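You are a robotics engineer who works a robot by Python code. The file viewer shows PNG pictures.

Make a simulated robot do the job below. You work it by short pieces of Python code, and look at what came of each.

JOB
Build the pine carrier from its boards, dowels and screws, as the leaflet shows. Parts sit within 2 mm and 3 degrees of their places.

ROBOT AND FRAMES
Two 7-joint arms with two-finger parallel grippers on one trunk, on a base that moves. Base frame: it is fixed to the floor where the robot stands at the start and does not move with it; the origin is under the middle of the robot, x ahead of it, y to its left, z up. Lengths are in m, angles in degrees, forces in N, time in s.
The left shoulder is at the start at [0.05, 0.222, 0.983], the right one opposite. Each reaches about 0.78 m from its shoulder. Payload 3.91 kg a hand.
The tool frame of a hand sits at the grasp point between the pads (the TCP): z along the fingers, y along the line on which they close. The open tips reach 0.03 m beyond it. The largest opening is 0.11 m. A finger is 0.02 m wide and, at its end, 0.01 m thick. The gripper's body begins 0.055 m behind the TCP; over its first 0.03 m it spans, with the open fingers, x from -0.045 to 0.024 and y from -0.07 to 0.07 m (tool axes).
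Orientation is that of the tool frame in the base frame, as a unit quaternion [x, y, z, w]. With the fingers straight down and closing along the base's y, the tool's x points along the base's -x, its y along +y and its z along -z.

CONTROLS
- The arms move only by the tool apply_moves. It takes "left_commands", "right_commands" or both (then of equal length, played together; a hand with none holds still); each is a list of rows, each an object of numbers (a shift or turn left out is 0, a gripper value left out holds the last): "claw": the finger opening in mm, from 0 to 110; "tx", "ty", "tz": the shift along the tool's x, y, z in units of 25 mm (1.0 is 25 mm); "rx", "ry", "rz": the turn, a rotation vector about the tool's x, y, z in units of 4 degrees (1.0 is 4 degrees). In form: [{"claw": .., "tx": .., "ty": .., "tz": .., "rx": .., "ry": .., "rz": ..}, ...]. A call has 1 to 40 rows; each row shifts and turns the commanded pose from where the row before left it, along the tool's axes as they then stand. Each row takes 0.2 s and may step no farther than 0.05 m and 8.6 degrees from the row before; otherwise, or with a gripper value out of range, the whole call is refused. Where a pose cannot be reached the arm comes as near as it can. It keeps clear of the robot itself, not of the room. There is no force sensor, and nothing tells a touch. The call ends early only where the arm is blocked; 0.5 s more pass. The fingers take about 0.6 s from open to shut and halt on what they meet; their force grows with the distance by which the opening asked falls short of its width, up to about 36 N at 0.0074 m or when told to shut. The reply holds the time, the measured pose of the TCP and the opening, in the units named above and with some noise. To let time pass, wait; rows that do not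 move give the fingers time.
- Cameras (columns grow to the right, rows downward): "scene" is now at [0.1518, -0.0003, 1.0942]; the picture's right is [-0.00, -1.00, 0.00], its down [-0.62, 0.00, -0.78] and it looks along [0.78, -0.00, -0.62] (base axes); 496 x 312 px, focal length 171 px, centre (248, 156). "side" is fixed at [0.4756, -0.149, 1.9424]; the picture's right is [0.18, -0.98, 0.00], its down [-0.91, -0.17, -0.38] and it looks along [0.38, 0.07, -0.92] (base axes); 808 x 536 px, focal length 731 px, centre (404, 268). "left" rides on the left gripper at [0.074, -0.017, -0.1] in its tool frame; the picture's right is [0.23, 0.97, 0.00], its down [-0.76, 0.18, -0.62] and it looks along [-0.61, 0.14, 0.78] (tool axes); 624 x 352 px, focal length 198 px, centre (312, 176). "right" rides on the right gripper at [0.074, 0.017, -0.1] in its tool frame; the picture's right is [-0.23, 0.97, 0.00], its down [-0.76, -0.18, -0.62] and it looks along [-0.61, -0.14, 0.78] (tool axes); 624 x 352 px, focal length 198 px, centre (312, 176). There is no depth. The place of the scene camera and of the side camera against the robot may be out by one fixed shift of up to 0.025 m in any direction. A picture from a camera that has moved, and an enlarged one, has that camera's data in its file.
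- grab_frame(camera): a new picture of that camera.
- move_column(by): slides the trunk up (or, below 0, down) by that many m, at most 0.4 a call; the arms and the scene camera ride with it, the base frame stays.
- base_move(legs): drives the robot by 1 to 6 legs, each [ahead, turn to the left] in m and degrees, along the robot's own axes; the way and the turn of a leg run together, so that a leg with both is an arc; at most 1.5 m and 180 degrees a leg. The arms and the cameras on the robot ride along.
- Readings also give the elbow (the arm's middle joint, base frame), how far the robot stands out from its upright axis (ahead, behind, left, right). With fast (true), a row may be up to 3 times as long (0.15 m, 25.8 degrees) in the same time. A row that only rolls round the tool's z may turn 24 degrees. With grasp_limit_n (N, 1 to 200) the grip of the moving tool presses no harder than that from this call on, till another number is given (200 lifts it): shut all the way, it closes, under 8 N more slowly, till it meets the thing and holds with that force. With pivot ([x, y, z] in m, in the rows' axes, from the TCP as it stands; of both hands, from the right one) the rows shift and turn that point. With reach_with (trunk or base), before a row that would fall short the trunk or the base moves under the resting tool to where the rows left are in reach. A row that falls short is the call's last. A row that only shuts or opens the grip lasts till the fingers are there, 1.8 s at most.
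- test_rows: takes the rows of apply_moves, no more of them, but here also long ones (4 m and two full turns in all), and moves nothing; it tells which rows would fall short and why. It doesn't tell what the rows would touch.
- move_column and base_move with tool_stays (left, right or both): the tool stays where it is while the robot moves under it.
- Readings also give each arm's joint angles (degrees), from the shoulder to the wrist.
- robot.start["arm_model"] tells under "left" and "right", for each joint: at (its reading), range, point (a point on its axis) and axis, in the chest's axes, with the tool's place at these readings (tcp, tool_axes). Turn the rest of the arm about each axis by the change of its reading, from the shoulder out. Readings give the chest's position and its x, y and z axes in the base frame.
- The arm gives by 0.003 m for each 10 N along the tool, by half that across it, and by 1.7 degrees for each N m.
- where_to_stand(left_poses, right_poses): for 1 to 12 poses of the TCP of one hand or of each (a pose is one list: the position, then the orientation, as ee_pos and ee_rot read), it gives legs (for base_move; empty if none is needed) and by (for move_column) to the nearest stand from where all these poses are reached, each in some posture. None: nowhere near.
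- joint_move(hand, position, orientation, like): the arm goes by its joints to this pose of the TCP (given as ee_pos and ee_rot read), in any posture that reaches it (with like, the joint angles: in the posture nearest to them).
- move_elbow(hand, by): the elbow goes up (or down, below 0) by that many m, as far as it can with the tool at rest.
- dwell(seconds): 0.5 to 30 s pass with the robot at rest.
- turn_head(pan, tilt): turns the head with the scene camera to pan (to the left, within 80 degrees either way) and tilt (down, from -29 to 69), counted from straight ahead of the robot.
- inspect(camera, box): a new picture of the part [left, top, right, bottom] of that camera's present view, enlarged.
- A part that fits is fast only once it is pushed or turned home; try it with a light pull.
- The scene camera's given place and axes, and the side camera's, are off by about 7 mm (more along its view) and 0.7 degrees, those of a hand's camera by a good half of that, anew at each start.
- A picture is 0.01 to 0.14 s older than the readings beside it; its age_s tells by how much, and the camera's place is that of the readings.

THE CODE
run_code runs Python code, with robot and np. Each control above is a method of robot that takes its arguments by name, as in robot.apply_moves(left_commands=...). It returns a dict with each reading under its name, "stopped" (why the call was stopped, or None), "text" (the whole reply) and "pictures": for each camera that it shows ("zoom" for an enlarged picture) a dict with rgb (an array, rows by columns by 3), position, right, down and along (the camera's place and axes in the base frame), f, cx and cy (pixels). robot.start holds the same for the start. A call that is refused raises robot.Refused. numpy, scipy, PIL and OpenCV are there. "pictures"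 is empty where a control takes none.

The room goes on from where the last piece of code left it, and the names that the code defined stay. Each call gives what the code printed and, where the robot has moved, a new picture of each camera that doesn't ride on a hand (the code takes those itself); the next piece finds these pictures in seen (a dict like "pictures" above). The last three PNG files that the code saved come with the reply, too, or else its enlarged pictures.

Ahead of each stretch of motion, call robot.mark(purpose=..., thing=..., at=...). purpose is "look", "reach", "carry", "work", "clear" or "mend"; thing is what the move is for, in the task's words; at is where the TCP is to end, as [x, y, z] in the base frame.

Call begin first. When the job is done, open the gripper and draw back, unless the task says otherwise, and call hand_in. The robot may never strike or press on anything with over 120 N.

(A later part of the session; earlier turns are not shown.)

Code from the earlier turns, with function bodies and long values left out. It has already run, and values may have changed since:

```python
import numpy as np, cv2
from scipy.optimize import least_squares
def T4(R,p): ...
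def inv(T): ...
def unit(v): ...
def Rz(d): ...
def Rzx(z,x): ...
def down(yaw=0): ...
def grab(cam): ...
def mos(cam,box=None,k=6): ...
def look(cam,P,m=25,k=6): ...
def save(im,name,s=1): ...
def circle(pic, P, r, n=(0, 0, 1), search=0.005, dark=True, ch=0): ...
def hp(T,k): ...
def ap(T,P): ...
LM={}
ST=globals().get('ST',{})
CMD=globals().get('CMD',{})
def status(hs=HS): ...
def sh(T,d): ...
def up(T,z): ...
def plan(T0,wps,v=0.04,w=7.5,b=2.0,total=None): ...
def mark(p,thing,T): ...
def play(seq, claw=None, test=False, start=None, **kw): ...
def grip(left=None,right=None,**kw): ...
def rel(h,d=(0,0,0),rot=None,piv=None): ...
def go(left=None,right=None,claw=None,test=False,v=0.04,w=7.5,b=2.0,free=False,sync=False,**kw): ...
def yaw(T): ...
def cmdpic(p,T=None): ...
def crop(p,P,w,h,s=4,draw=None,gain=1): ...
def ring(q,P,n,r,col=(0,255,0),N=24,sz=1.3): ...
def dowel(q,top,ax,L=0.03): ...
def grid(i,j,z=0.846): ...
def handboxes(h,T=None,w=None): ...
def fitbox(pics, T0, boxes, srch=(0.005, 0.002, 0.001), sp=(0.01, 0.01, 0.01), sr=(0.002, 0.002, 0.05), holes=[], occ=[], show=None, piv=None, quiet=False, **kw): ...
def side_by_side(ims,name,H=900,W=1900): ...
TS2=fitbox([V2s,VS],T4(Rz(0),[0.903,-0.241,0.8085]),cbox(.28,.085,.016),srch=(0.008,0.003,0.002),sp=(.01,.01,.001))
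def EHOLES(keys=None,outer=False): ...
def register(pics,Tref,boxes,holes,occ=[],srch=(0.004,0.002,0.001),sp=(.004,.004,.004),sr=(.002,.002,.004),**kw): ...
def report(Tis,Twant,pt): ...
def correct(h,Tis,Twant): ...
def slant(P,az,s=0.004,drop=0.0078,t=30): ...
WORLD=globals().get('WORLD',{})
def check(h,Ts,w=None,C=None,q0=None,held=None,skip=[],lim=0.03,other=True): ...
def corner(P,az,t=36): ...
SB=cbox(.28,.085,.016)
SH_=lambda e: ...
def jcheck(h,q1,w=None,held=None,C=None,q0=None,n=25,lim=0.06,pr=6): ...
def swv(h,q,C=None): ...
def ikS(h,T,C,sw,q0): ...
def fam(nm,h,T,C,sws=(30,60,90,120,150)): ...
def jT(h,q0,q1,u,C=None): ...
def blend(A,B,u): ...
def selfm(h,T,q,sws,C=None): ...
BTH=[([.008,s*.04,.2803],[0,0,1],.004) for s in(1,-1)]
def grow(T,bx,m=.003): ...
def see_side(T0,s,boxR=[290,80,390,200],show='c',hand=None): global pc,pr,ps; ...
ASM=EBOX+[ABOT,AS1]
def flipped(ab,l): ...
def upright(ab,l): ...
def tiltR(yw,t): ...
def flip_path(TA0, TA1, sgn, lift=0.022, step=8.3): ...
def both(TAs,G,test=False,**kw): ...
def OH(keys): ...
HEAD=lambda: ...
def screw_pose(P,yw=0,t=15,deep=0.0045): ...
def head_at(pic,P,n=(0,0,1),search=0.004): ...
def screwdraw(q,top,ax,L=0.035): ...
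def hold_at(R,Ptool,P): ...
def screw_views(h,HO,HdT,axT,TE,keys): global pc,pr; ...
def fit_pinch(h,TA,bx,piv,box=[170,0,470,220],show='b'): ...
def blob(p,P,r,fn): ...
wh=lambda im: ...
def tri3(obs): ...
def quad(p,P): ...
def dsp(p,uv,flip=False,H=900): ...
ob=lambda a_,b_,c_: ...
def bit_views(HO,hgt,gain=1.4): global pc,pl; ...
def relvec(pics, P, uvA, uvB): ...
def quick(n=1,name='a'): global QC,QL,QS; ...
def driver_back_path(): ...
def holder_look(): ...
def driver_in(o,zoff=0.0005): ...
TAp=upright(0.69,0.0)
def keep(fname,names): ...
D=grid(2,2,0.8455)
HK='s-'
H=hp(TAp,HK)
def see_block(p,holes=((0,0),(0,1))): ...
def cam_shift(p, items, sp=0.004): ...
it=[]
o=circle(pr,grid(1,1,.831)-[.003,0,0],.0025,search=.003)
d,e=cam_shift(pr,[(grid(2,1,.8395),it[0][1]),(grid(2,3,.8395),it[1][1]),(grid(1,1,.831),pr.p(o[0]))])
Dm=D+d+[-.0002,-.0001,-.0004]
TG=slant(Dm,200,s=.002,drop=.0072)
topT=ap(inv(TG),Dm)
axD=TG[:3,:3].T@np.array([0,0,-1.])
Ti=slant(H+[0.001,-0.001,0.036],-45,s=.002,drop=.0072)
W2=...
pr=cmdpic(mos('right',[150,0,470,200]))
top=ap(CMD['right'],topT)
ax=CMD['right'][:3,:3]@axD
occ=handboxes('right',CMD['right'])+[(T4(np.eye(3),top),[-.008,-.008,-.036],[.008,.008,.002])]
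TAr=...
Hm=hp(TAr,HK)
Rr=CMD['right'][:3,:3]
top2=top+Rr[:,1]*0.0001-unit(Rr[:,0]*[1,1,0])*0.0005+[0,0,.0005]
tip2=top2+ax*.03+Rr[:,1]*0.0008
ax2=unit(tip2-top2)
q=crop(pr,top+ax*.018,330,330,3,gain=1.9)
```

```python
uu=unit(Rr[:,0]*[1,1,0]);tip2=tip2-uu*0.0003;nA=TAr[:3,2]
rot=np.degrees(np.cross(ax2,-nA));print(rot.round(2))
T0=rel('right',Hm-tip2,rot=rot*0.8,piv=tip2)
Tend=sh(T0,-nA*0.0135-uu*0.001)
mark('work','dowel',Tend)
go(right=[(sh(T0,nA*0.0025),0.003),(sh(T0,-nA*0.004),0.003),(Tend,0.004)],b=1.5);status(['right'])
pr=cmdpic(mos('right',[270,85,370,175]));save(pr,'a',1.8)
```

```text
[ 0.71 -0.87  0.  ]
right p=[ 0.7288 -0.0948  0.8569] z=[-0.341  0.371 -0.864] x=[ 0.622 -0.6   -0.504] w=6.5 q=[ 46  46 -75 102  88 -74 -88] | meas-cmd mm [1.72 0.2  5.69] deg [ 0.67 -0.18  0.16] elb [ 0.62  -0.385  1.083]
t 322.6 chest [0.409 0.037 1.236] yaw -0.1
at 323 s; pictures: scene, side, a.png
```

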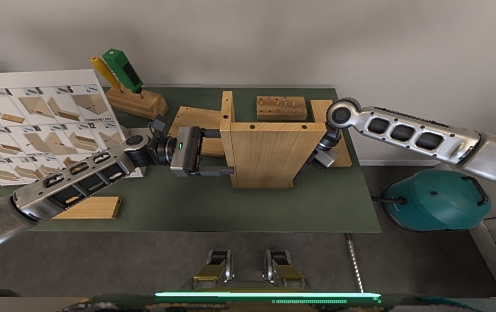

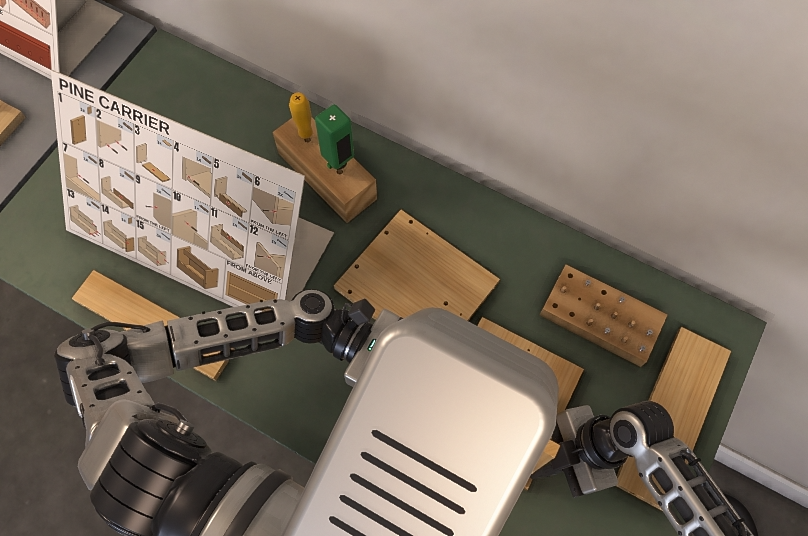

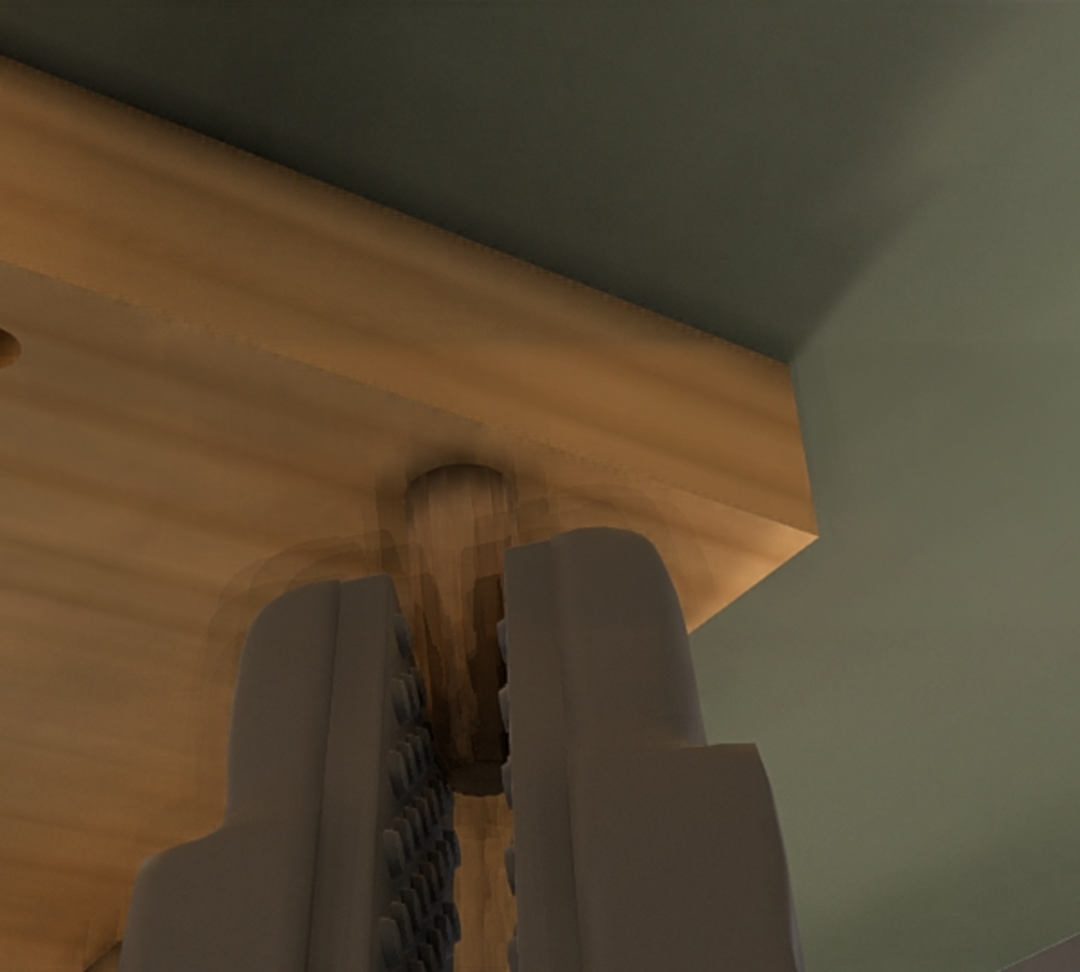

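```python
Pp=Hm+[0.003,0,0.0188];Tc=corner(Pp,-90)
mark('work','dowel',Tc)
play({'right':[rel('right',[0.0004,-.0004,0.005])]},claw={'right':15})
W=[(rel('right',[0.003,-.004,0.022]),0.012),up(Tc,0.011)]
check('right',plan(CMD['right'],W,w=8.2),w=0.012,lim=0.03)
go(right=W,w=8.2,b=1.5,claw={'right':{4:0}});status(['right'])
pr=cmdpic(mos('right',[230,60,400,175]));q=crop(pr,Hm+[0,0,.015],330,330,3,gain=1.9)
for hh in(0.0225,): dowel(q,Hm+[0,0,hh],[0,0,-1],L=hh)
ring(q,Hm,[0,0,1],.004,(0,200,255));save(q,'a')
```

```text
right 10 rows, end q [ 32.  60. -66. 119.  78. -50. -45.] limit margin 25 err 0.000 | body-asm 18@9, fing-table 27@0, fing-asm -1@8
right p=[ 0.7223 -0.0956  0.8747] z=[ 0.006  0.593 -0.805] x=[ 0.004 -0.805 -0.593] w=0.3 q=[ 35  60 -70 118  78 -48 -45] | meas-cmd mm [ 1.27  0.29 -0.5 ] deg [ 0.36 -0.41 -0.01] elb [ 0.56  -0.431  1.105]
t 325.6 chest [0.41  0.038 1.235] yaw -0.1
at 326 s; pictures: scene, side, a.png
```

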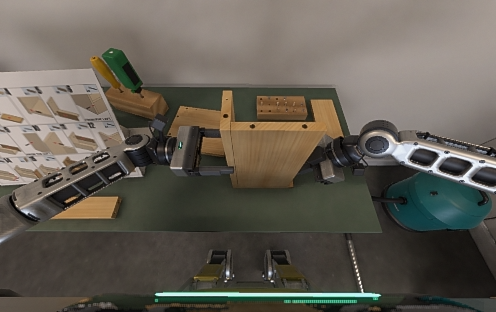

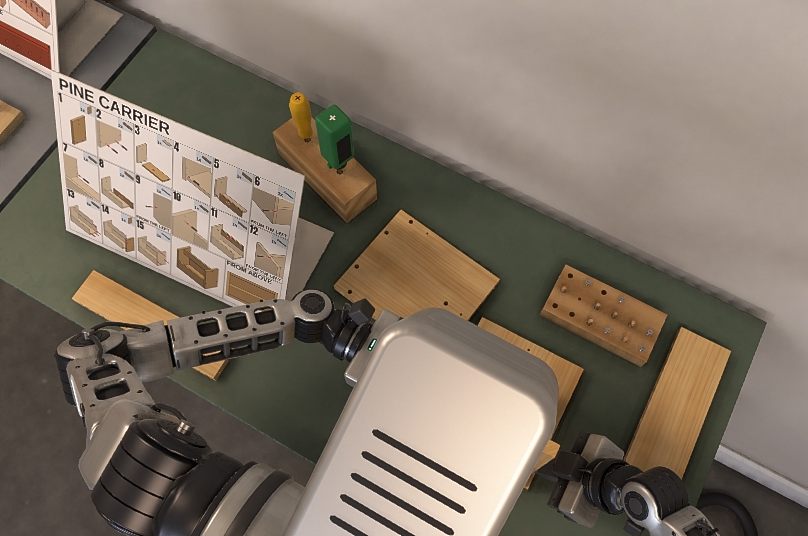

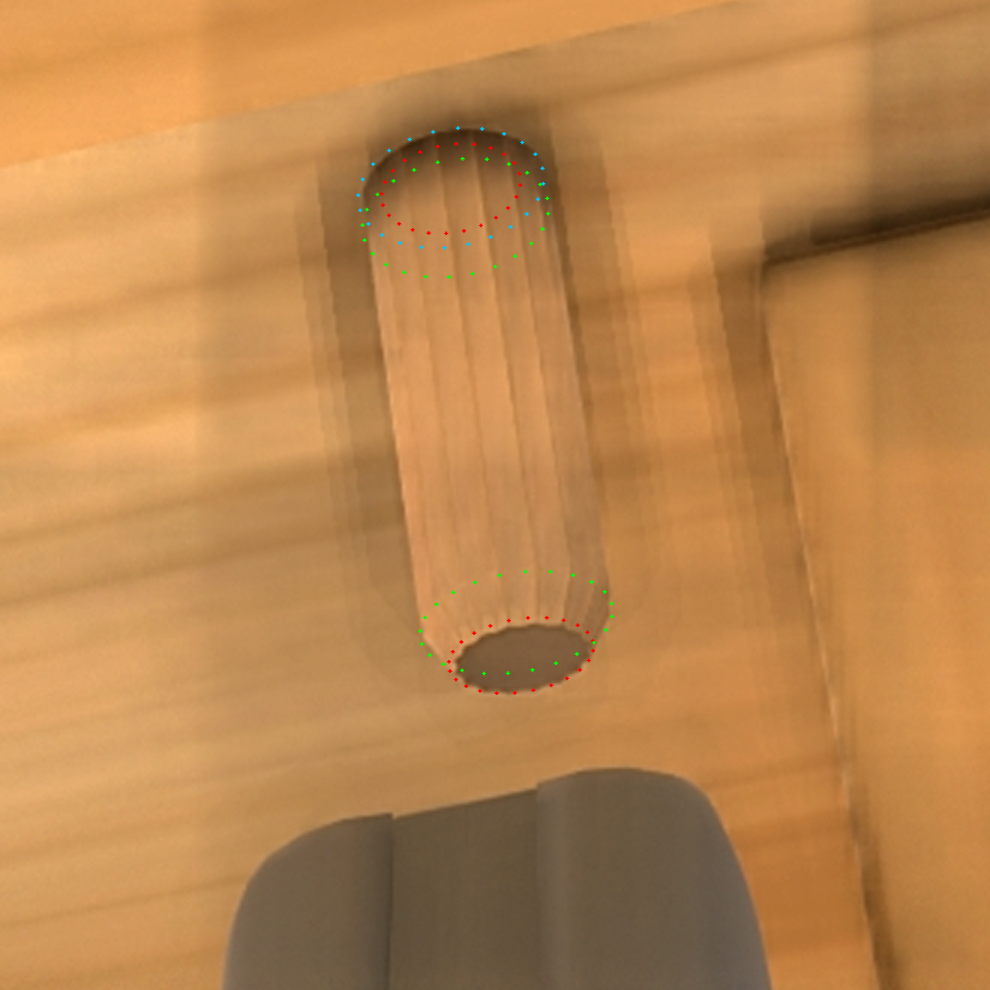

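```python
go(right=[(sh(Tc,[0,0,0.003]),0.006),(sh(Tc,[0,.0015,-0.013]),0.005)],b=1.5);status(['right'])
mark('clear','dowel',up(Tc,0.012))
go(right=[(sh(Tc,[0,-.001,0.012]),0.012)],b=1.5)
pr=cmdpic(mos('right',[270,80,370,165]));q=crop(pr,Hm+[0,0,.012],330,330,3,gain=1.9)
o=circle(pr,Hm+[0,0,.0188],.0028,search=.003);print((o[0]-Hm)*1e3,o[1:3])
dowel(q,Hm+[0,0,.0188],[0,0,-1],L=.0188);ring(q,Hm,[0,0,1],.004,(0,200,255));save(q,'a')
```

```text
right p=[ 0.7223 -0.0952  0.8636] z=[ 0.007  0.601 -0.799] x=[ 0.013 -0.799 -0.601] w=0.3 q=[ 34  59 -70 116  79 -46 -47] | meas-cmd mm [ 1.27 -0.77 12.43] deg [ 0.95 -0.76  0.33] elb [ 0.556 -0.432  1.1  ]
t 327.1 chest [0.407 0.038 1.235] yaw -0.1
[ 0.6901  1.7436 18.8   ] (np.float64(0.002802606409174505), np.float64(0.9166666666666666))
at 328 s; pictures: scene, side, a.png
```

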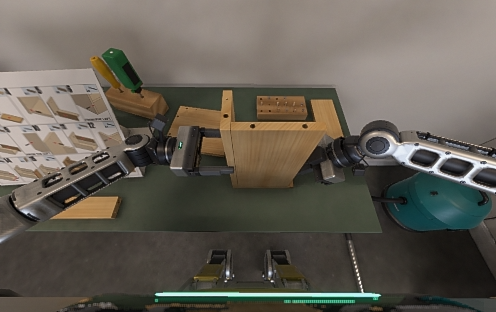

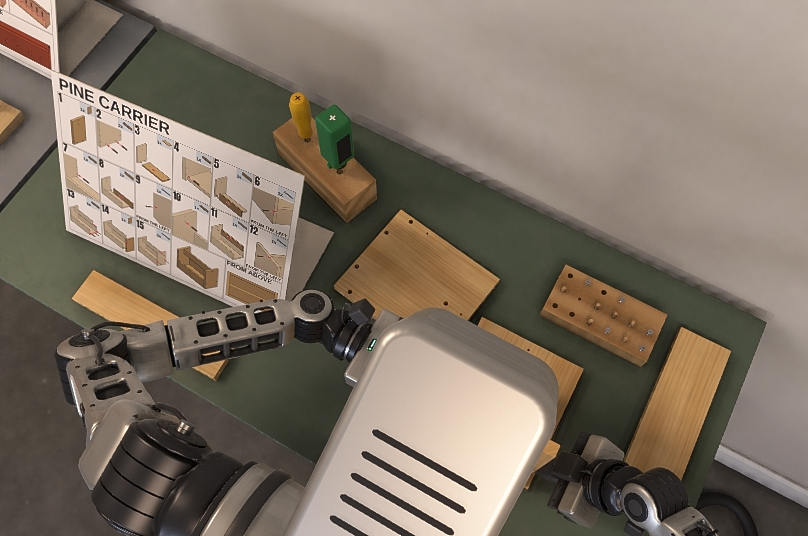

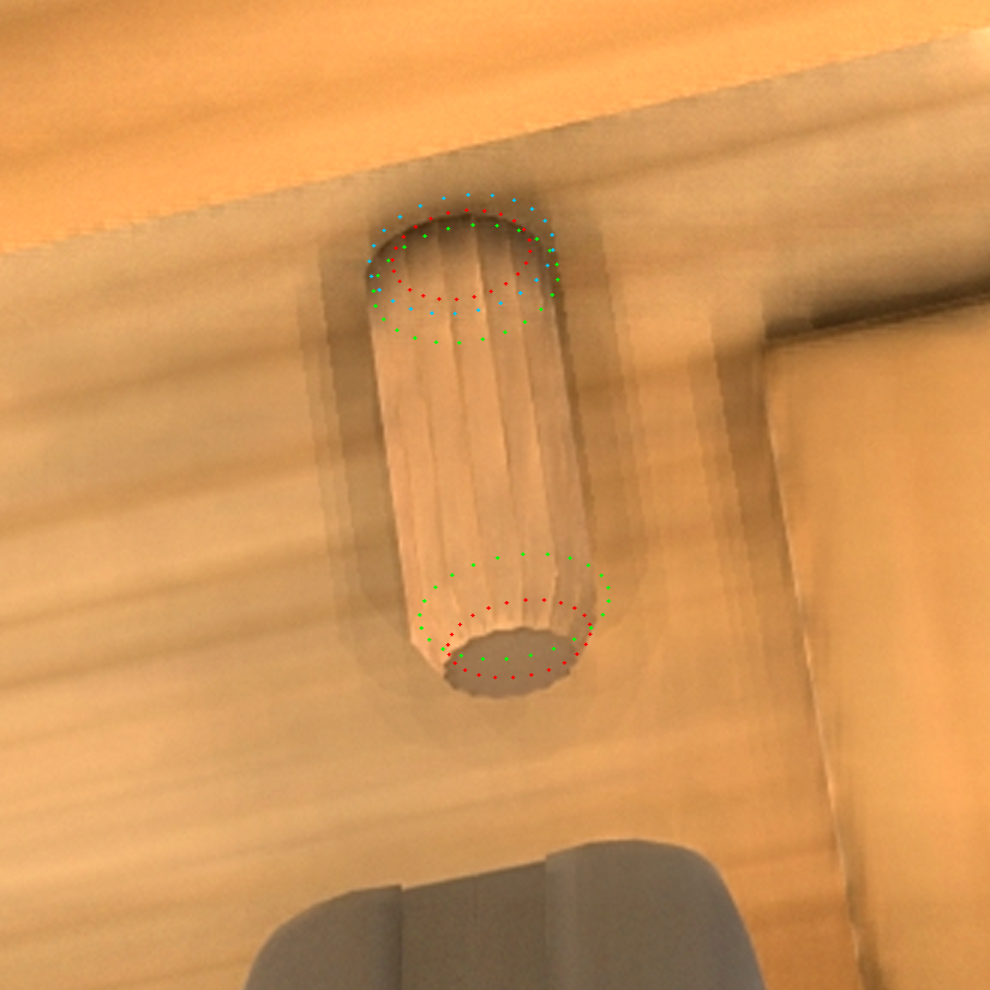

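```python
print(TS2.round(4))
ps=look('side',ap(TS2,np.array([[-.14,-.04,0],[-.14,.04,0],[.14,-.04,0],[.14,.04,0]])),m=10,k=3)
T=fitbox([ps],TS2,SB,occ=handboxes('right')+[(ST['right'],[-.06,-.06,-.3],[.06,.06,-.1])],srch=(0.004,0.002,0.001),sp=(.004,.004,1e-4),sr=(1e-4,1e-4,.02),sil=True,show='a');TS2=T
yS=yaw(TS2);yS=(yS+90)%180-90;print(yS)
TG2=T4(down(180+yS),[TS2[0,3],TS2[1,3],0.8336])
W=[(rel('right',[.025,-.03,.02]),0.025),T4(down(150),[0.86,-0.22,0.91]),up(TG2,0.045),(up(TG2,0.03),0.012)]
Ts=plan(CMD['right'],W,w=8.2);q=check('right',Ts[2:],w=0.104,lim=0.05)
r=go(right=W+[TG2],w=8.2,test=True)
GS2=T4(np.diag([1.,-1,-1]),[0,0,.0249])
def side2_home(TA): return TA@T4(np.array([[0,1.,0],[0,0,1],[1,0,0]]),[.0425,-.082,.14])
GS2=T4(np.diag([1.,1,1]),[0,0,.0249]);Tf2=side2_home(TAp)@inv(GS2);print(Tf2.round(3))
```

```text
[[ 1.     -0.0071 -0.0018  0.9041]
 [ 0.0071  1.     -0.0012 -0.2452]
 [ 0.0019  0.0011  1.      0.8067]
 [ 0.      0.      0.      1.    ]]
box p [ 0.9045 -0.2452  0.8067] shift mm [ 0.35 -0.01 -0.01] rot [ 0.  0. -0.] sd [0.24 0.15 0.1 ] [0.01 0.01 0.11] holes 0
    0y-z+:-0.16(27) 0y+z-:-0.14(30) 0x+z+:0.01(14) 0x+y+:-0.35(2)
0.4023385348554456
right 16 rows, end q [  67.   44.  -88.   77.   77.  -72. -147.] limit margin 25 err 0.000 | fing-asm 31@0, fing-side2 21@15, fing-block 43@15, fing-table 33@15
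18 rows: every row is in reach
[[ 0.     1.     0.     0.732]
 [ 0.     0.     1.    -0.107]
 [ 1.     0.     0.     0.956]
 [ 0.     0.     0.     1.   ]]
at 328 s; pictures: scene, side, a.png
```

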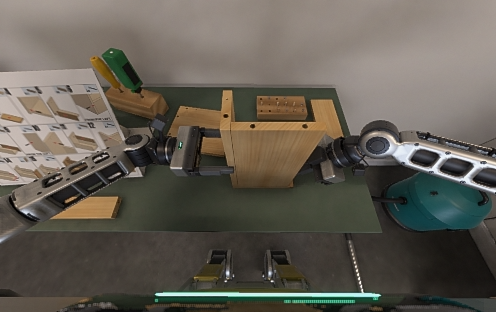

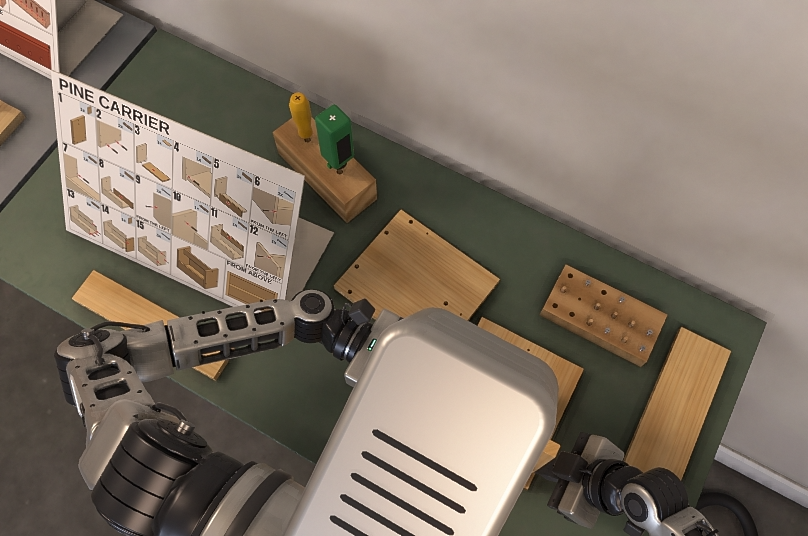

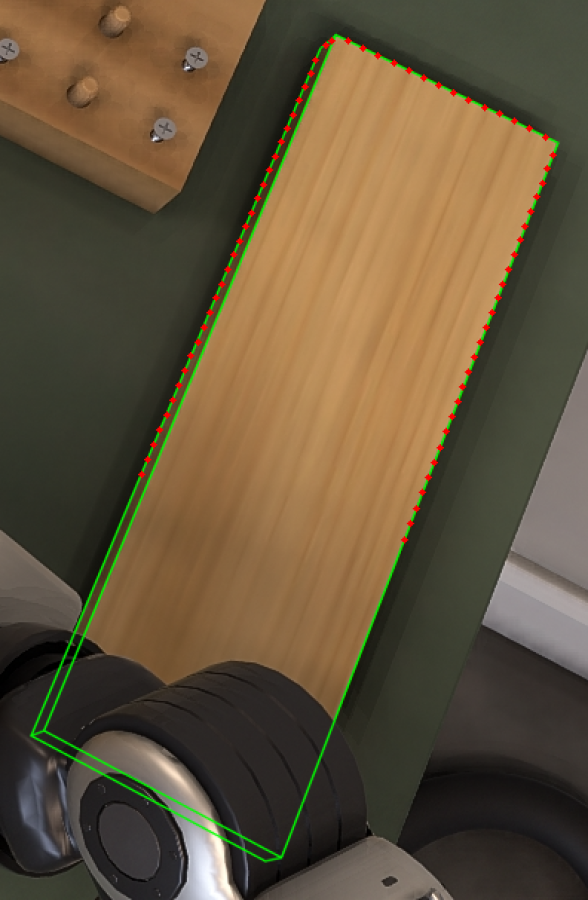

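```python
mark('reach','side',TG2)
go(right=W,w=8.2,claw={'right':{4:104}});status(['right'])
pr=cmdpic(mos('right',[170,0,450,230],k=3))
T=fitbox([pr],TS2,SB,occ=handboxes('right',CMD['right']),srch=(0.005,0.002,0.001),sp=(.003,.004,.004),sr=(.003,.003,.01),sil=True,show='a');print(T.round(4))
pc=look('scene',ap(TS2,np.array([[-.14,-.04,0],[-.14,.04,0]])),m=8);save(pc,'b',3)
```

```text
right p=[ 0.9057 -0.2455  0.8632] z=[ 0.001  0.01  -1.   ] x=[1.    0.006 0.002] w=103.7 q=[  60   44  -78   76   72  -76 -149] | meas-cmd mm [ 1.17 -0.28 -0.45] deg [ 0.57 -0.08 -0.05] elb [ 0.658 -0.375  1.128]
t 332.2 chest [0.409 0.036 1.235] yaw -0.1
box p [ 0.9045 -0.2458  0.8072] shift mm [ 0.   -0.53  0.46] rot [-0.    0.04  0.04] sd [3.   0.07 0.21] [0.17 0.14 0.07] holes 0
    0y-z+:0.00(25) 0y+z+:-0.00(28)
[[ 1.     -0.0077 -0.0012  0.9045]
 [ 0.0077  1.     -0.0012 -0.2458]
 [ 0.0012  0.0012  1.      0.8072]
 [ 0.      0.      0.      1.    ]]
at 332 s; pictures: scene, side, a.png, b.png
```

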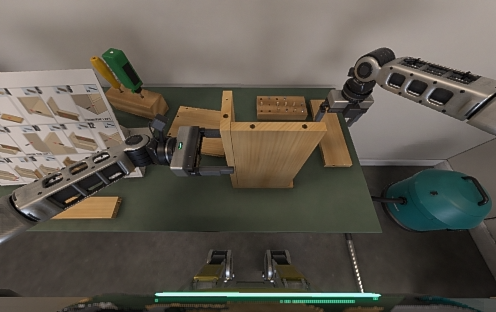

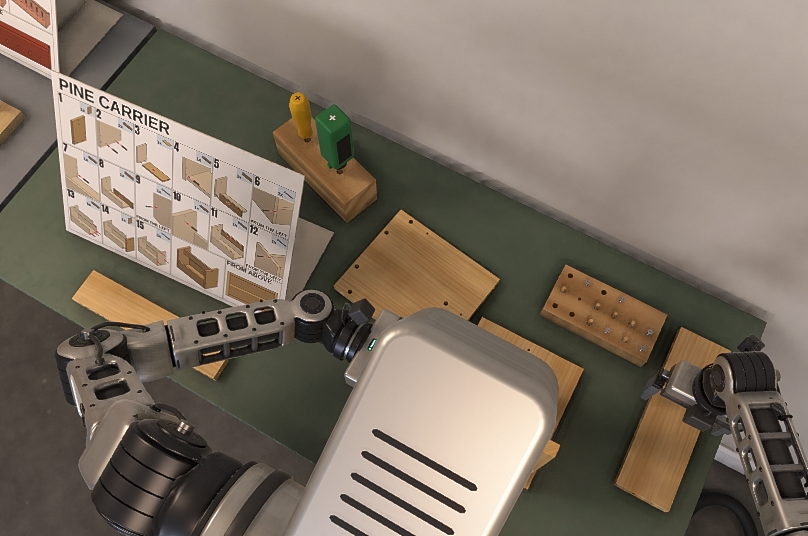

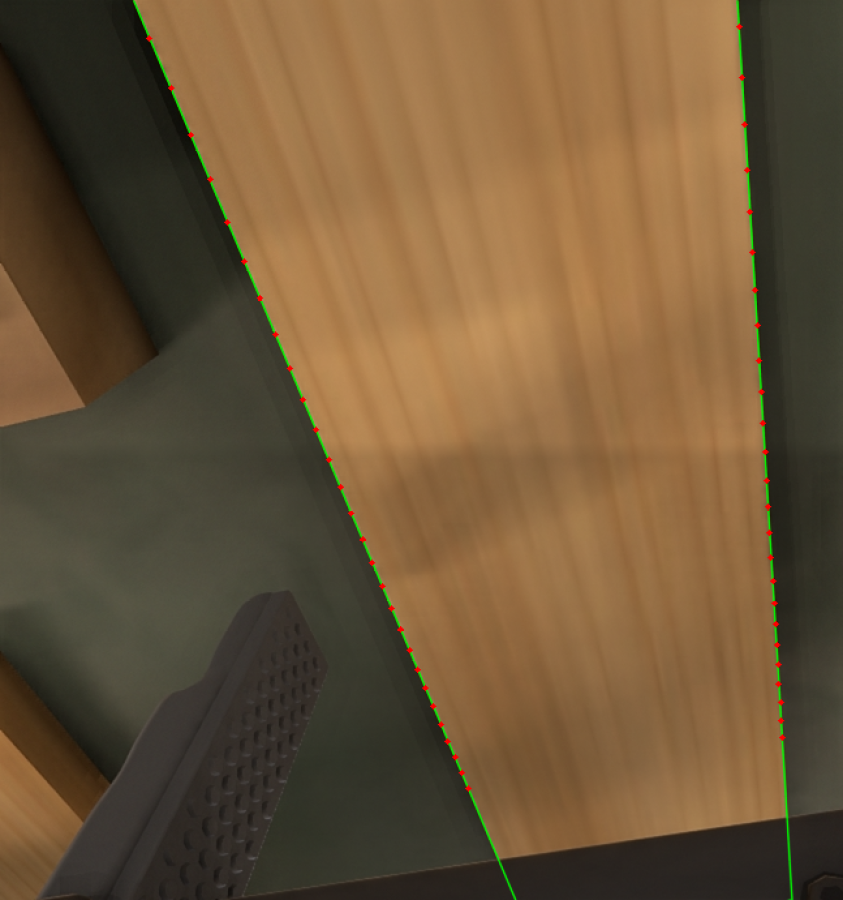

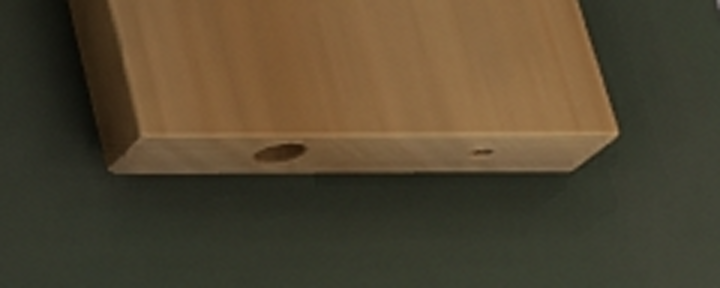

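```python
pc=look('scene',ap(TAp,np.array([[0,.09,-.016],[0,-.09,-.016],[0,-.08,.28],[.085,.09,.28]])),m=8)
S1H=[([.028,.082,.2803],[0,0,1],.004),([.064,.082,.2803],[0,0,1],.0015)]
TAv=fitbox([pc],TAp,ASM,holes=BTH+S1H[:1],occ=handboxes('left')+handboxes('right'),srch=(0.004,0.002,0.001),sp=(.004,.004,.001),sr=(.002,.002,.01),show='a')
TAp=T4(Rz(yaw(TAv)),[TAv[0,3],TAv[1,3],0.8165]);WORLD['asm']=(TAp,ASM);print(TAp.round(4))
TG2=T4(down(180.44),[0.9035,-0.2458,0.8318]);GS2=T4(np.eye(3),[0,0,.0245])
Tf2=side2_home(TAp)@inv(GS2);w2=sh(Tf2,[0,-0.007,0.028])
del WORLD['side2']
WR=[(up(TG2,0.03),0.015),T4(down(165),[0.895,-0.27,0.915]),T4(down(90),[0.86,-0.28,0.95]),T4(Rzx([0,0.55,-0.83],[-1,0,0]),[0.79,-0.25,0.99]),sh(Tf2,[0,-0.055,0.045]),(w2,0.014)]
Ts=plan(TG2,WR,w=8.4);q=check('right',Ts[2:],w=0.085,held=(GS2,SB),lim=0.05)
TLo=T4(down(-115),ap(TAp,[0.09,0.012,0.3685]))
WL=[(sh(CMD['left'],[0,0.04,0.005]),0.025),T4(Rzx([0,-0.6,-0.8],[-1,0,0]),[0.745,0.18,1.13]),T4(down(-75),[0.77,0.09,1.185]),TLo]
TsL=plan(CMD['left'],WL,w=8.2);check('left',TsL,w=0.102,lim=0.05)
r=play({'right':plan(CMD['right'],[TG2],b=1)+Ts,'left':[CMD['left']]*5+TsL},test=True)
```

```text
box p [ 0.6902 -0.0015  0.8154] shift mm [ 0.24 -1.47 -1.08] rot [0.14 0.08 0.36] sd [0.12 0.1  0.14] [0.02 0.03 0.05] holes 3
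    0y-z+:0.17(19) 0x-z-:0.16(56) 0x-z+:0.17(56) 0x-y-:-0.24(92) 0x-y+:-0.05(86) 0y+z+:0.00(14) 0x+z+:0.09(26) 0y-z-:0.23(1) 0x+y-:0.17(14)
[[ 1.     -0.0062  0.      0.6902]
 [ 0.0062  1.      0.     -0.0015]
 [ 0.      0.      1.      0.8165]
 [ 0.      0.      0.      1.    ]]
right 40 rows, end q [ -7.  32.  -3. 104. 121. -80.  94.] limit margin 26 err 0.000 | fing-table 35@0, fing-block 48@0, held-table 32@0, held-block 36@0, fing-asm 10@39, held-asm 7@39
left 31 rows, end q [114.  11. -91.  94. 114. -92. -32.] limit margin 17 err 0.000 | fing-asm 8@0, wrist-leaflet 42@2, fore-leaflet 50@2
44 rows: every row is in reach
at 332 s; pictures: scene, side, a.png
```

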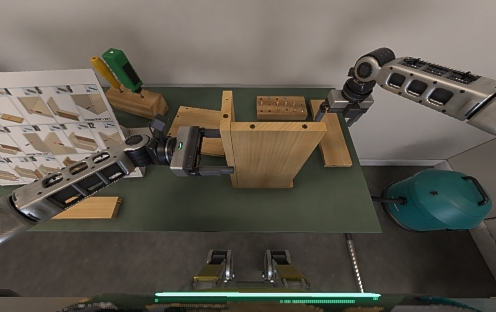

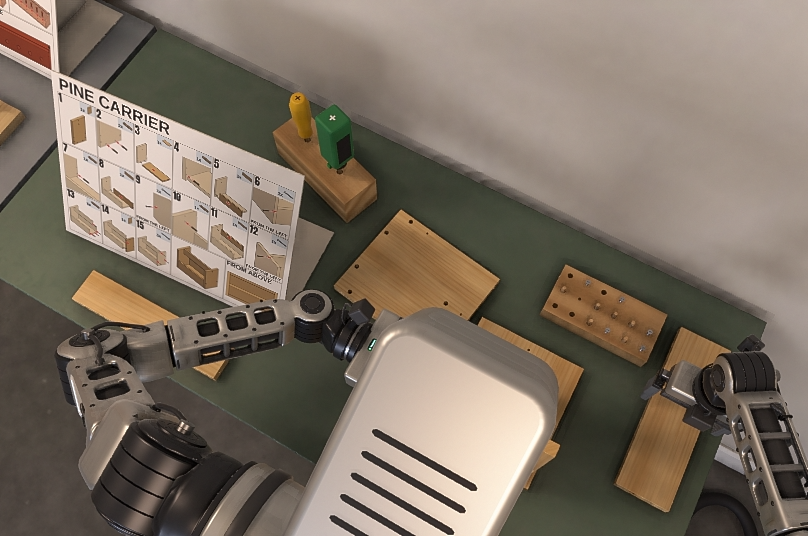

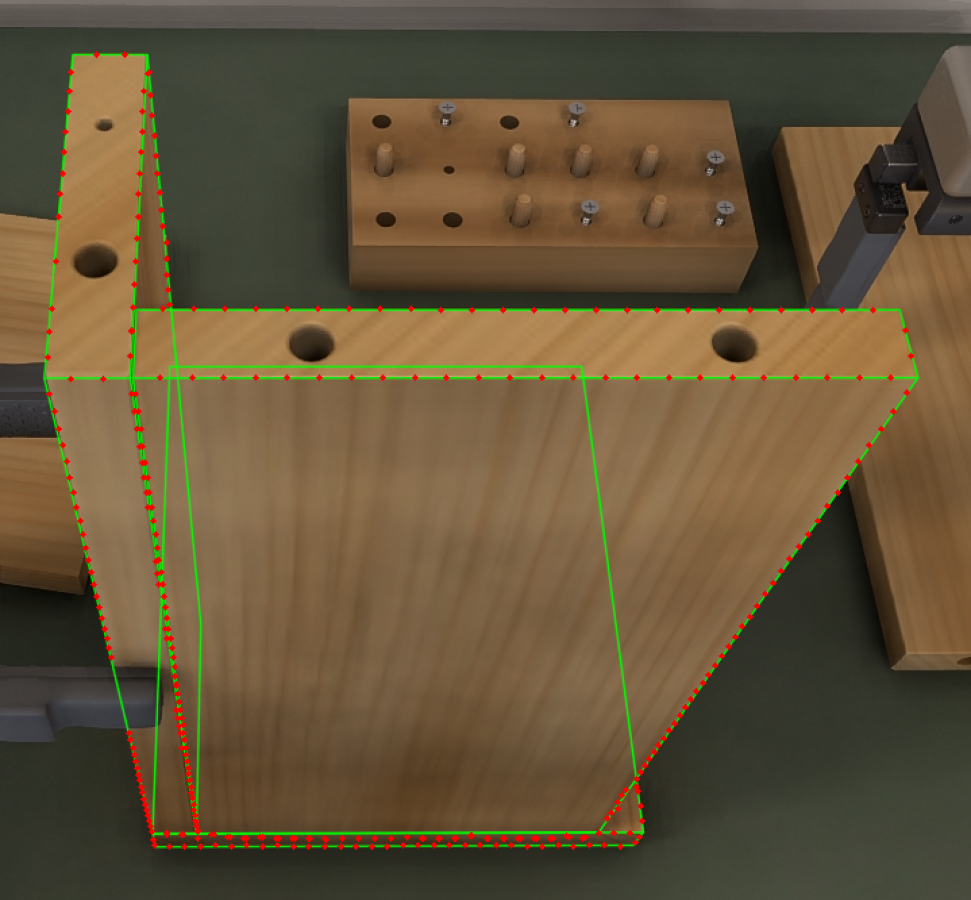

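```python
w2=sh(Tf2,[0,-0.008,0.028])
WR=[(up(TG2,0.025),0.02),T4(down(165),[0.895,-0.27,0.915]),T4(down(90),[0.86,-0.28,0.95]),T4(Rzx([0,0.55,-0.83],[-1,0,0]),[0.79,-0.25,0.99]),sh(Tf2,[0,-0.045,0.04]),(w2,0.018)]
Ts=plan(TG2,WR,w=8.5,b=1.8);print(len(Ts));check('right',Ts[2:],w=0.085,held=(GS2,SB),lim=0.04)
mark('reach','side',TG2);go(right=[(TG2,0.01)],b=1.5);grip(right=0);status(['right'])
mark('carry','side',w2)
play({'right':Ts,'left':[CMD['left']]*4+TsL},claw={'left':{2:102,16:0}});status()
pl=grab('left');pr=grab('right');side_by_side([pl,pr],'c',H=500)
```

```text
40
right 38 rows, end q [ -7.  33.  -3. 104. 122. -80.  94.] limit margin 28 err 0.000 | fing-asm 11@37, held-asm 8@37
right p=[ 0.9038 -0.2459  0.8309] z=[ 0.002  0.01  -1.   ] x=[1.    0.006 0.002] w=84.4 q=[  57   42  -78   72   70  -73 -150] | meas-cmd mm [ 0.32 -0.15 -0.85] deg [ 0.56 -0.09 -0.12] elb [ 0.658 -0.369  1.113]
t 334.6 chest [0.409 0.036 1.235] yaw -0.1
left p=[0.7809 0.0084 1.1836] z=[ 0.004  0.002 -1.   ] x=[0.419 0.908 0.003] w=0.0 q=[ 104    9  -80   93  104 -102  -28] | meas-cmd mm [ 0.69 -2.73 -1.37] deg [ 0.1  -0.24  0.2 ] elb [0.748 0.289 1.311]
right p=[ 0.7337 -0.1165  0.9846] z=[-0.006  1.     0.005] x=[-0.005 -0.005  1.   ] w=84.4 q=[ 11  62 -43 104 156 -59  67] | meas-cmd mm [ 0.34 -0.84  0.09] deg [ 0.27 -0.3  -0.01] elb [ 0.499 -0.442  1.088]
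t 343.0 chest [0.41  0.036 1.238] yaw -0.1
at 343 s; pictures: scene, side, c.png
```

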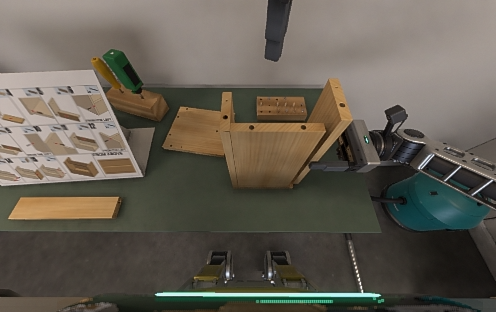

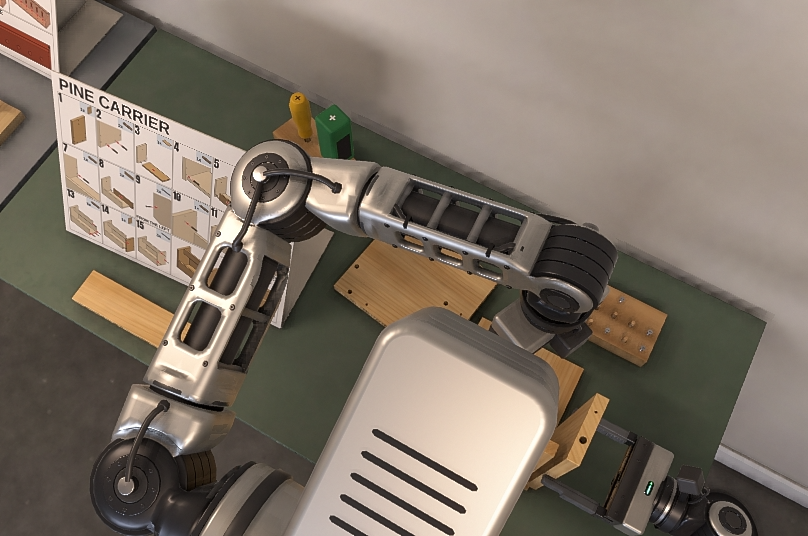

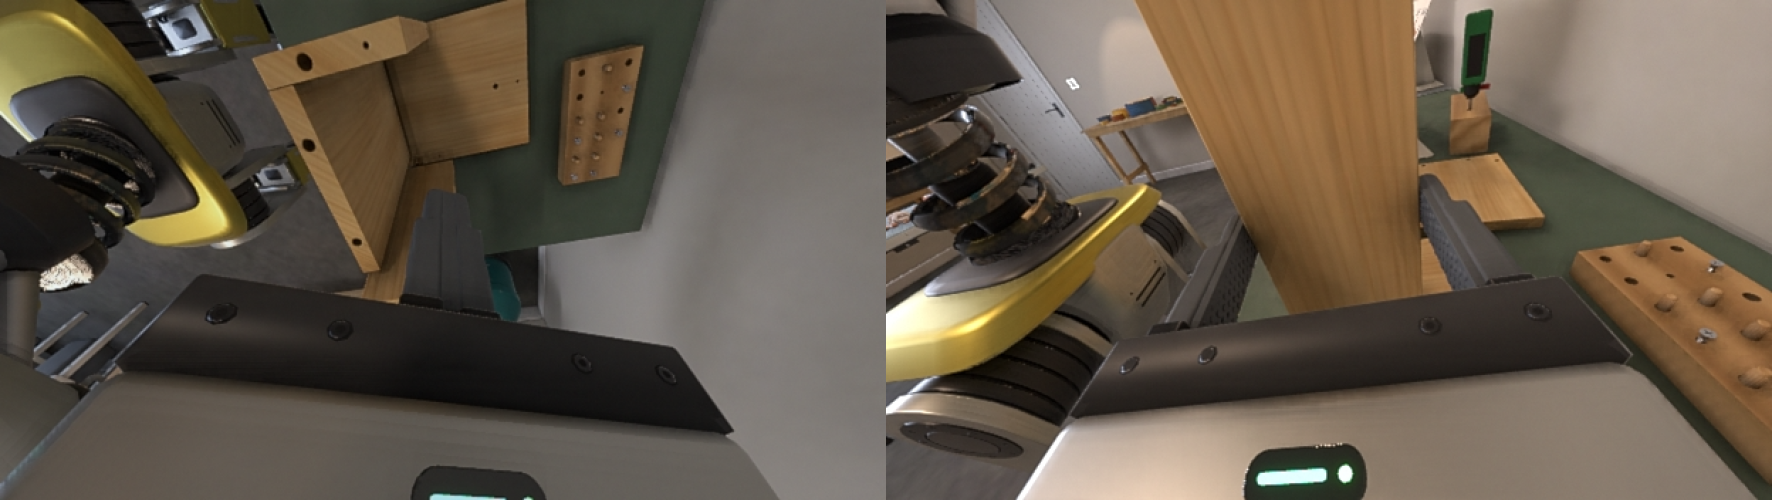

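```python
def see_part(T0,bx,holesP,home,asm,holesA,boxL=[170,0,385,215],boxC=[212,68,362,195],pts=([-.14,-.0145,0],[.14,-.0145,0]),h='left',quiet=False):
    global pl,pc
    pl=mos(h,boxL);pc=mos('scene',boxC)
    occH=handboxes('left')+handboxes('right')
    register([pl],TAp,asm,holesA,occ=occH+grow(T0,bx),sr=(.006,.006,.006),quiet=quiet,show='a')
    register([pc],TAp,asm,[x for x in holesA if x[0][2]>0.1],occ=occH+grow(T0,bx),sr=(.003,.003,.004),quiet=quiet)
    T=fitbox([pl,pc],T0,bx,holes=holesP,occ=occH+grow(TAp,asm,.001),srch=(0.005,0.002,0.001),sp=(.004,.004,.004),sr=(.01,.01,.01),show='c')
    for p in pts: report(T,home,p)
    return T
HA=EHOLES(['hd','hs','ss-'])+BTH+S1H
Ts2=see_part(sh(CMD['right']@GS2,[0,.0015,0]),SB,SH_(1),side2_home(TAp),ASM,HA)
```

```text
box p [ 0.6904 -0.0004  0.8164] shift mm [ 0.13  1.07 -0.09] rot [-0.04 -0.09 -0.25] sd [0.05 0.07 0.09] [0.01 0.01 0.02] holes 7
    0y-z+:0.16(36) 0y+z+:0.19(32) 0x+z+:0.22(55) 0x-z+:-0.12(26) 0x+z-:0.27(25) 0x-y+:0.04(3) 0x+y-:0.61(92) 0x+y+:-0.24(49)
box p [ 0.6905 -0.0014  0.815 ] shift mm [ 0.22  0.06 -1.51] rot [-0.06  0.03  0.01] sd [0.11 0.09 0.12] [0.02 0.03 0.04] holes 4
    0y-z+:0.13(16) 0x-z-:0.12(52) 0x-z+:0.27(53) 0x-y-:-0.19(94) 0x-y+:-0.04(94) 0y+z+:-0.02(13) 0x+z+:0.06(26) 0y-z-:0.38(1) 0x+y-:0.13(14)
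box p [ 0.733  -0.0925  0.9845] shift mm [-0.22 -2.77 -0.02] rot [ 0.38 -0.28 -0.82] sd [0.22 0.18 0.38] [0.05 0.07 0.09] holes 1
    0y+z-:-0.28(10) 0y+z+:1.55(13) 0x-z+:-0.13(12) 0x-y+:-0.16(2) 1y-z-:-0.16(38) 1y-z+:0.01(46) 1y+z+:0.07(18) 1x-z+:-0.27(1) 1x+z-:-0.01(14) 1x+z+:0.20(14) 1x-y-:0.04(2) 1x+y-:-0.38(2) 1x+y+:0.26(2)
off at point mm [ 0.47 -8.13 27.91] rot deg [ 0.38 -0.28 -0.82]
off at point mm [-0.91 -9.99 27.9 ] rot deg [ 0.38 -0.28 -0.82]
at 343 s; pictures: a.png, c.png
```

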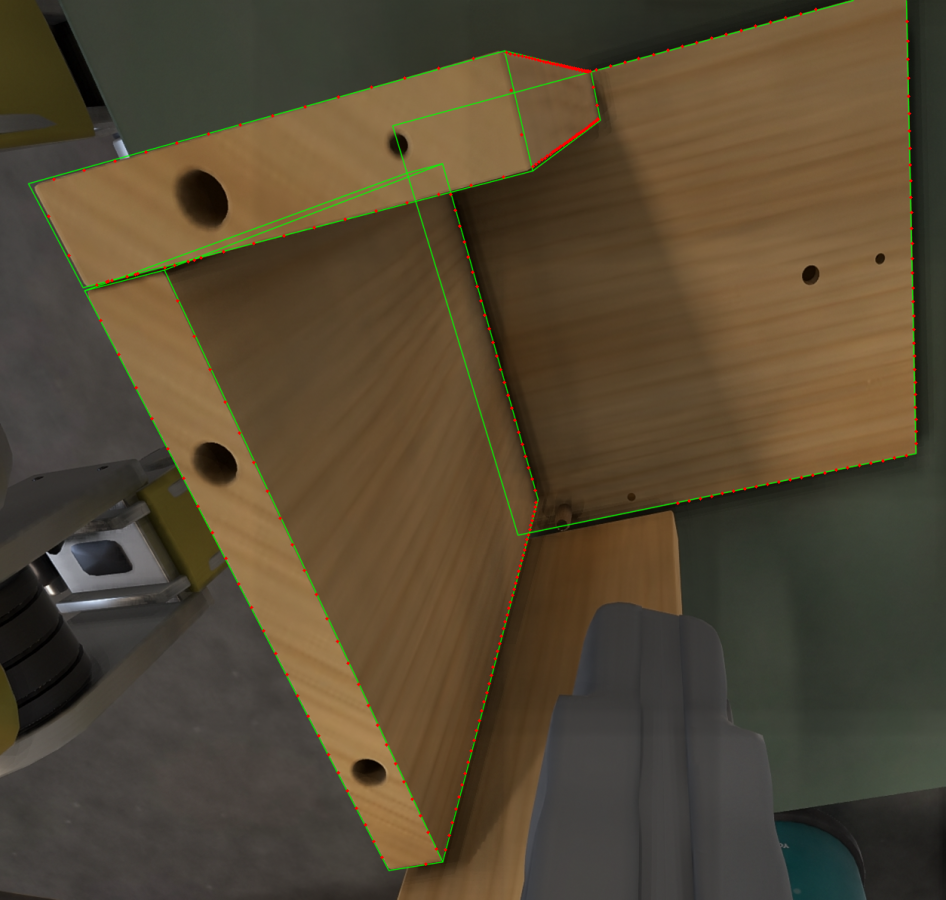

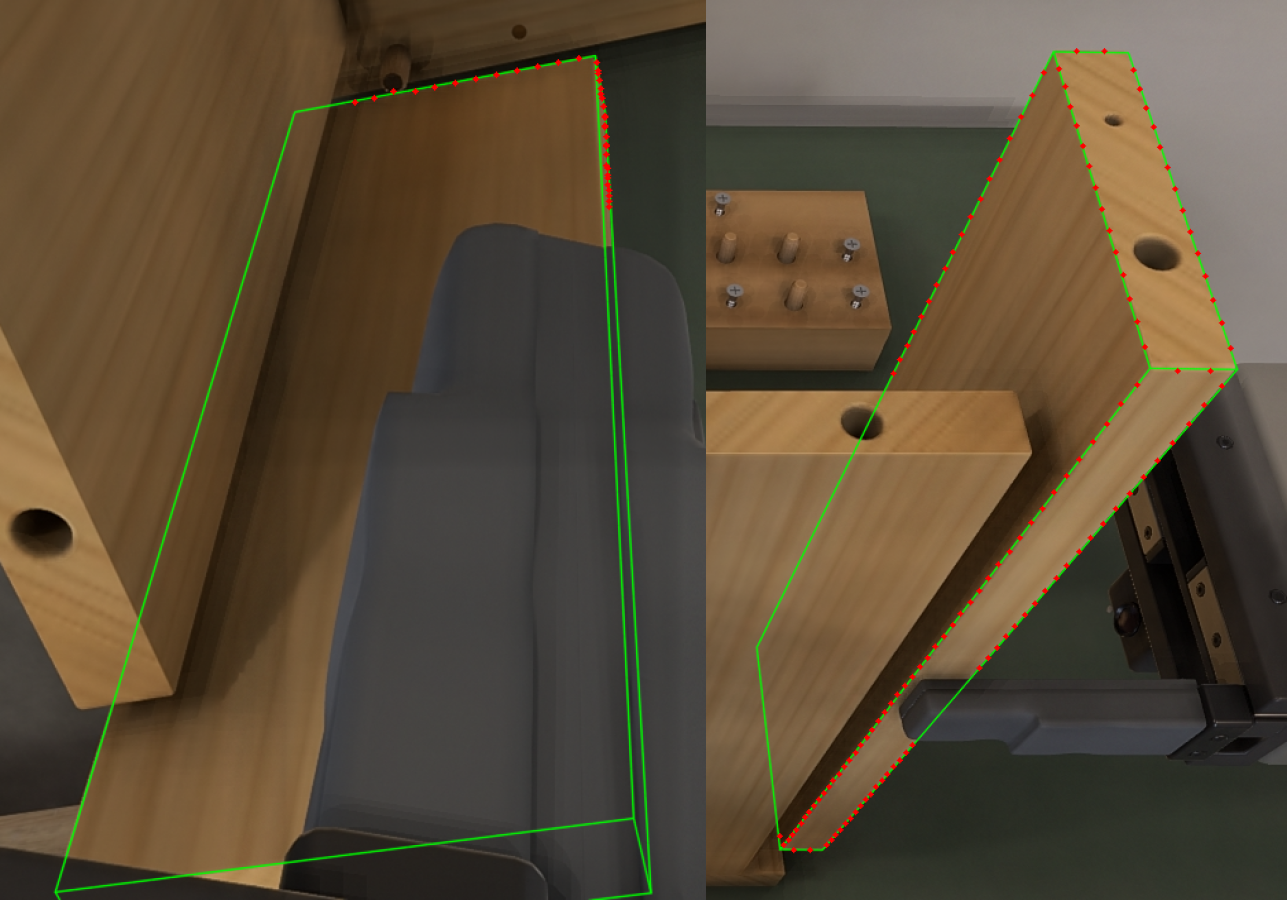

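```python
Thome=correct('right',sh(Ts2,[-.00015,0,0]),side2_home(TAp));GS2=inv(CMD['right'])@Ts2
mark('carry','side',Thome)
go(right=[(up(Thome,0.0225),0.004),(up(Thome,0.0205),0.002),(up(Thome,0.010),0.004)],b=1.5);status(['right'])
Ts2=see_part(up(CMD['right']@GS2,0.004),SB,SH_(1),side2_home(TAp),ASM,EHOLES(['hd','hs'])+BTH+S1H,quiet=True)
```

```text
right p=[ 0.7346 -0.1083  0.9692] z=[-0.023  1.     0.007] x=[ 0.002 -0.007  1.   ] w=84.4 q=[  5  54 -34 101 146 -63  73] | meas-cmd mm [ 0.53 -1.88  2.55] deg [ 0.77 -0.13  0.14] elb [ 0.492 -0.419  1.057]
t 344.9 chest [0.409 0.038 1.238] yaw -0.1
box p [ 0.7352 -0.0849  0.9683] shift mm [ 1.78 -1.72 -2.22] rot [0.38 0.09 0.43] sd [0.15 0.15 0.34] [0.05 0.08 0.11] holes 1
    0y+z-:-1.92(15) 0y+z+:0.07(21) 0x-z+:-0.05(12) 0x-y+:-1.79(2) 1y-z-:-0.07(37) 1y-z+:0.04(6) 1y+z+:0.15(16) 1x+z-:0.06(14) 1x+z+:0.15(14) 1x-y-:0.73(2) 1x+y-:-0.20(2) 1x+y+:0.49(2)
off at point mm [ 1.71 -0.91 11.81] rot deg [0.38 0.09 0.43]
off at point mm [ 2.15 -2.74 11.8 ] rot deg [0.38 0.09 0.43]
at 345 s; pictures: scene, side, a.png, c.png
```

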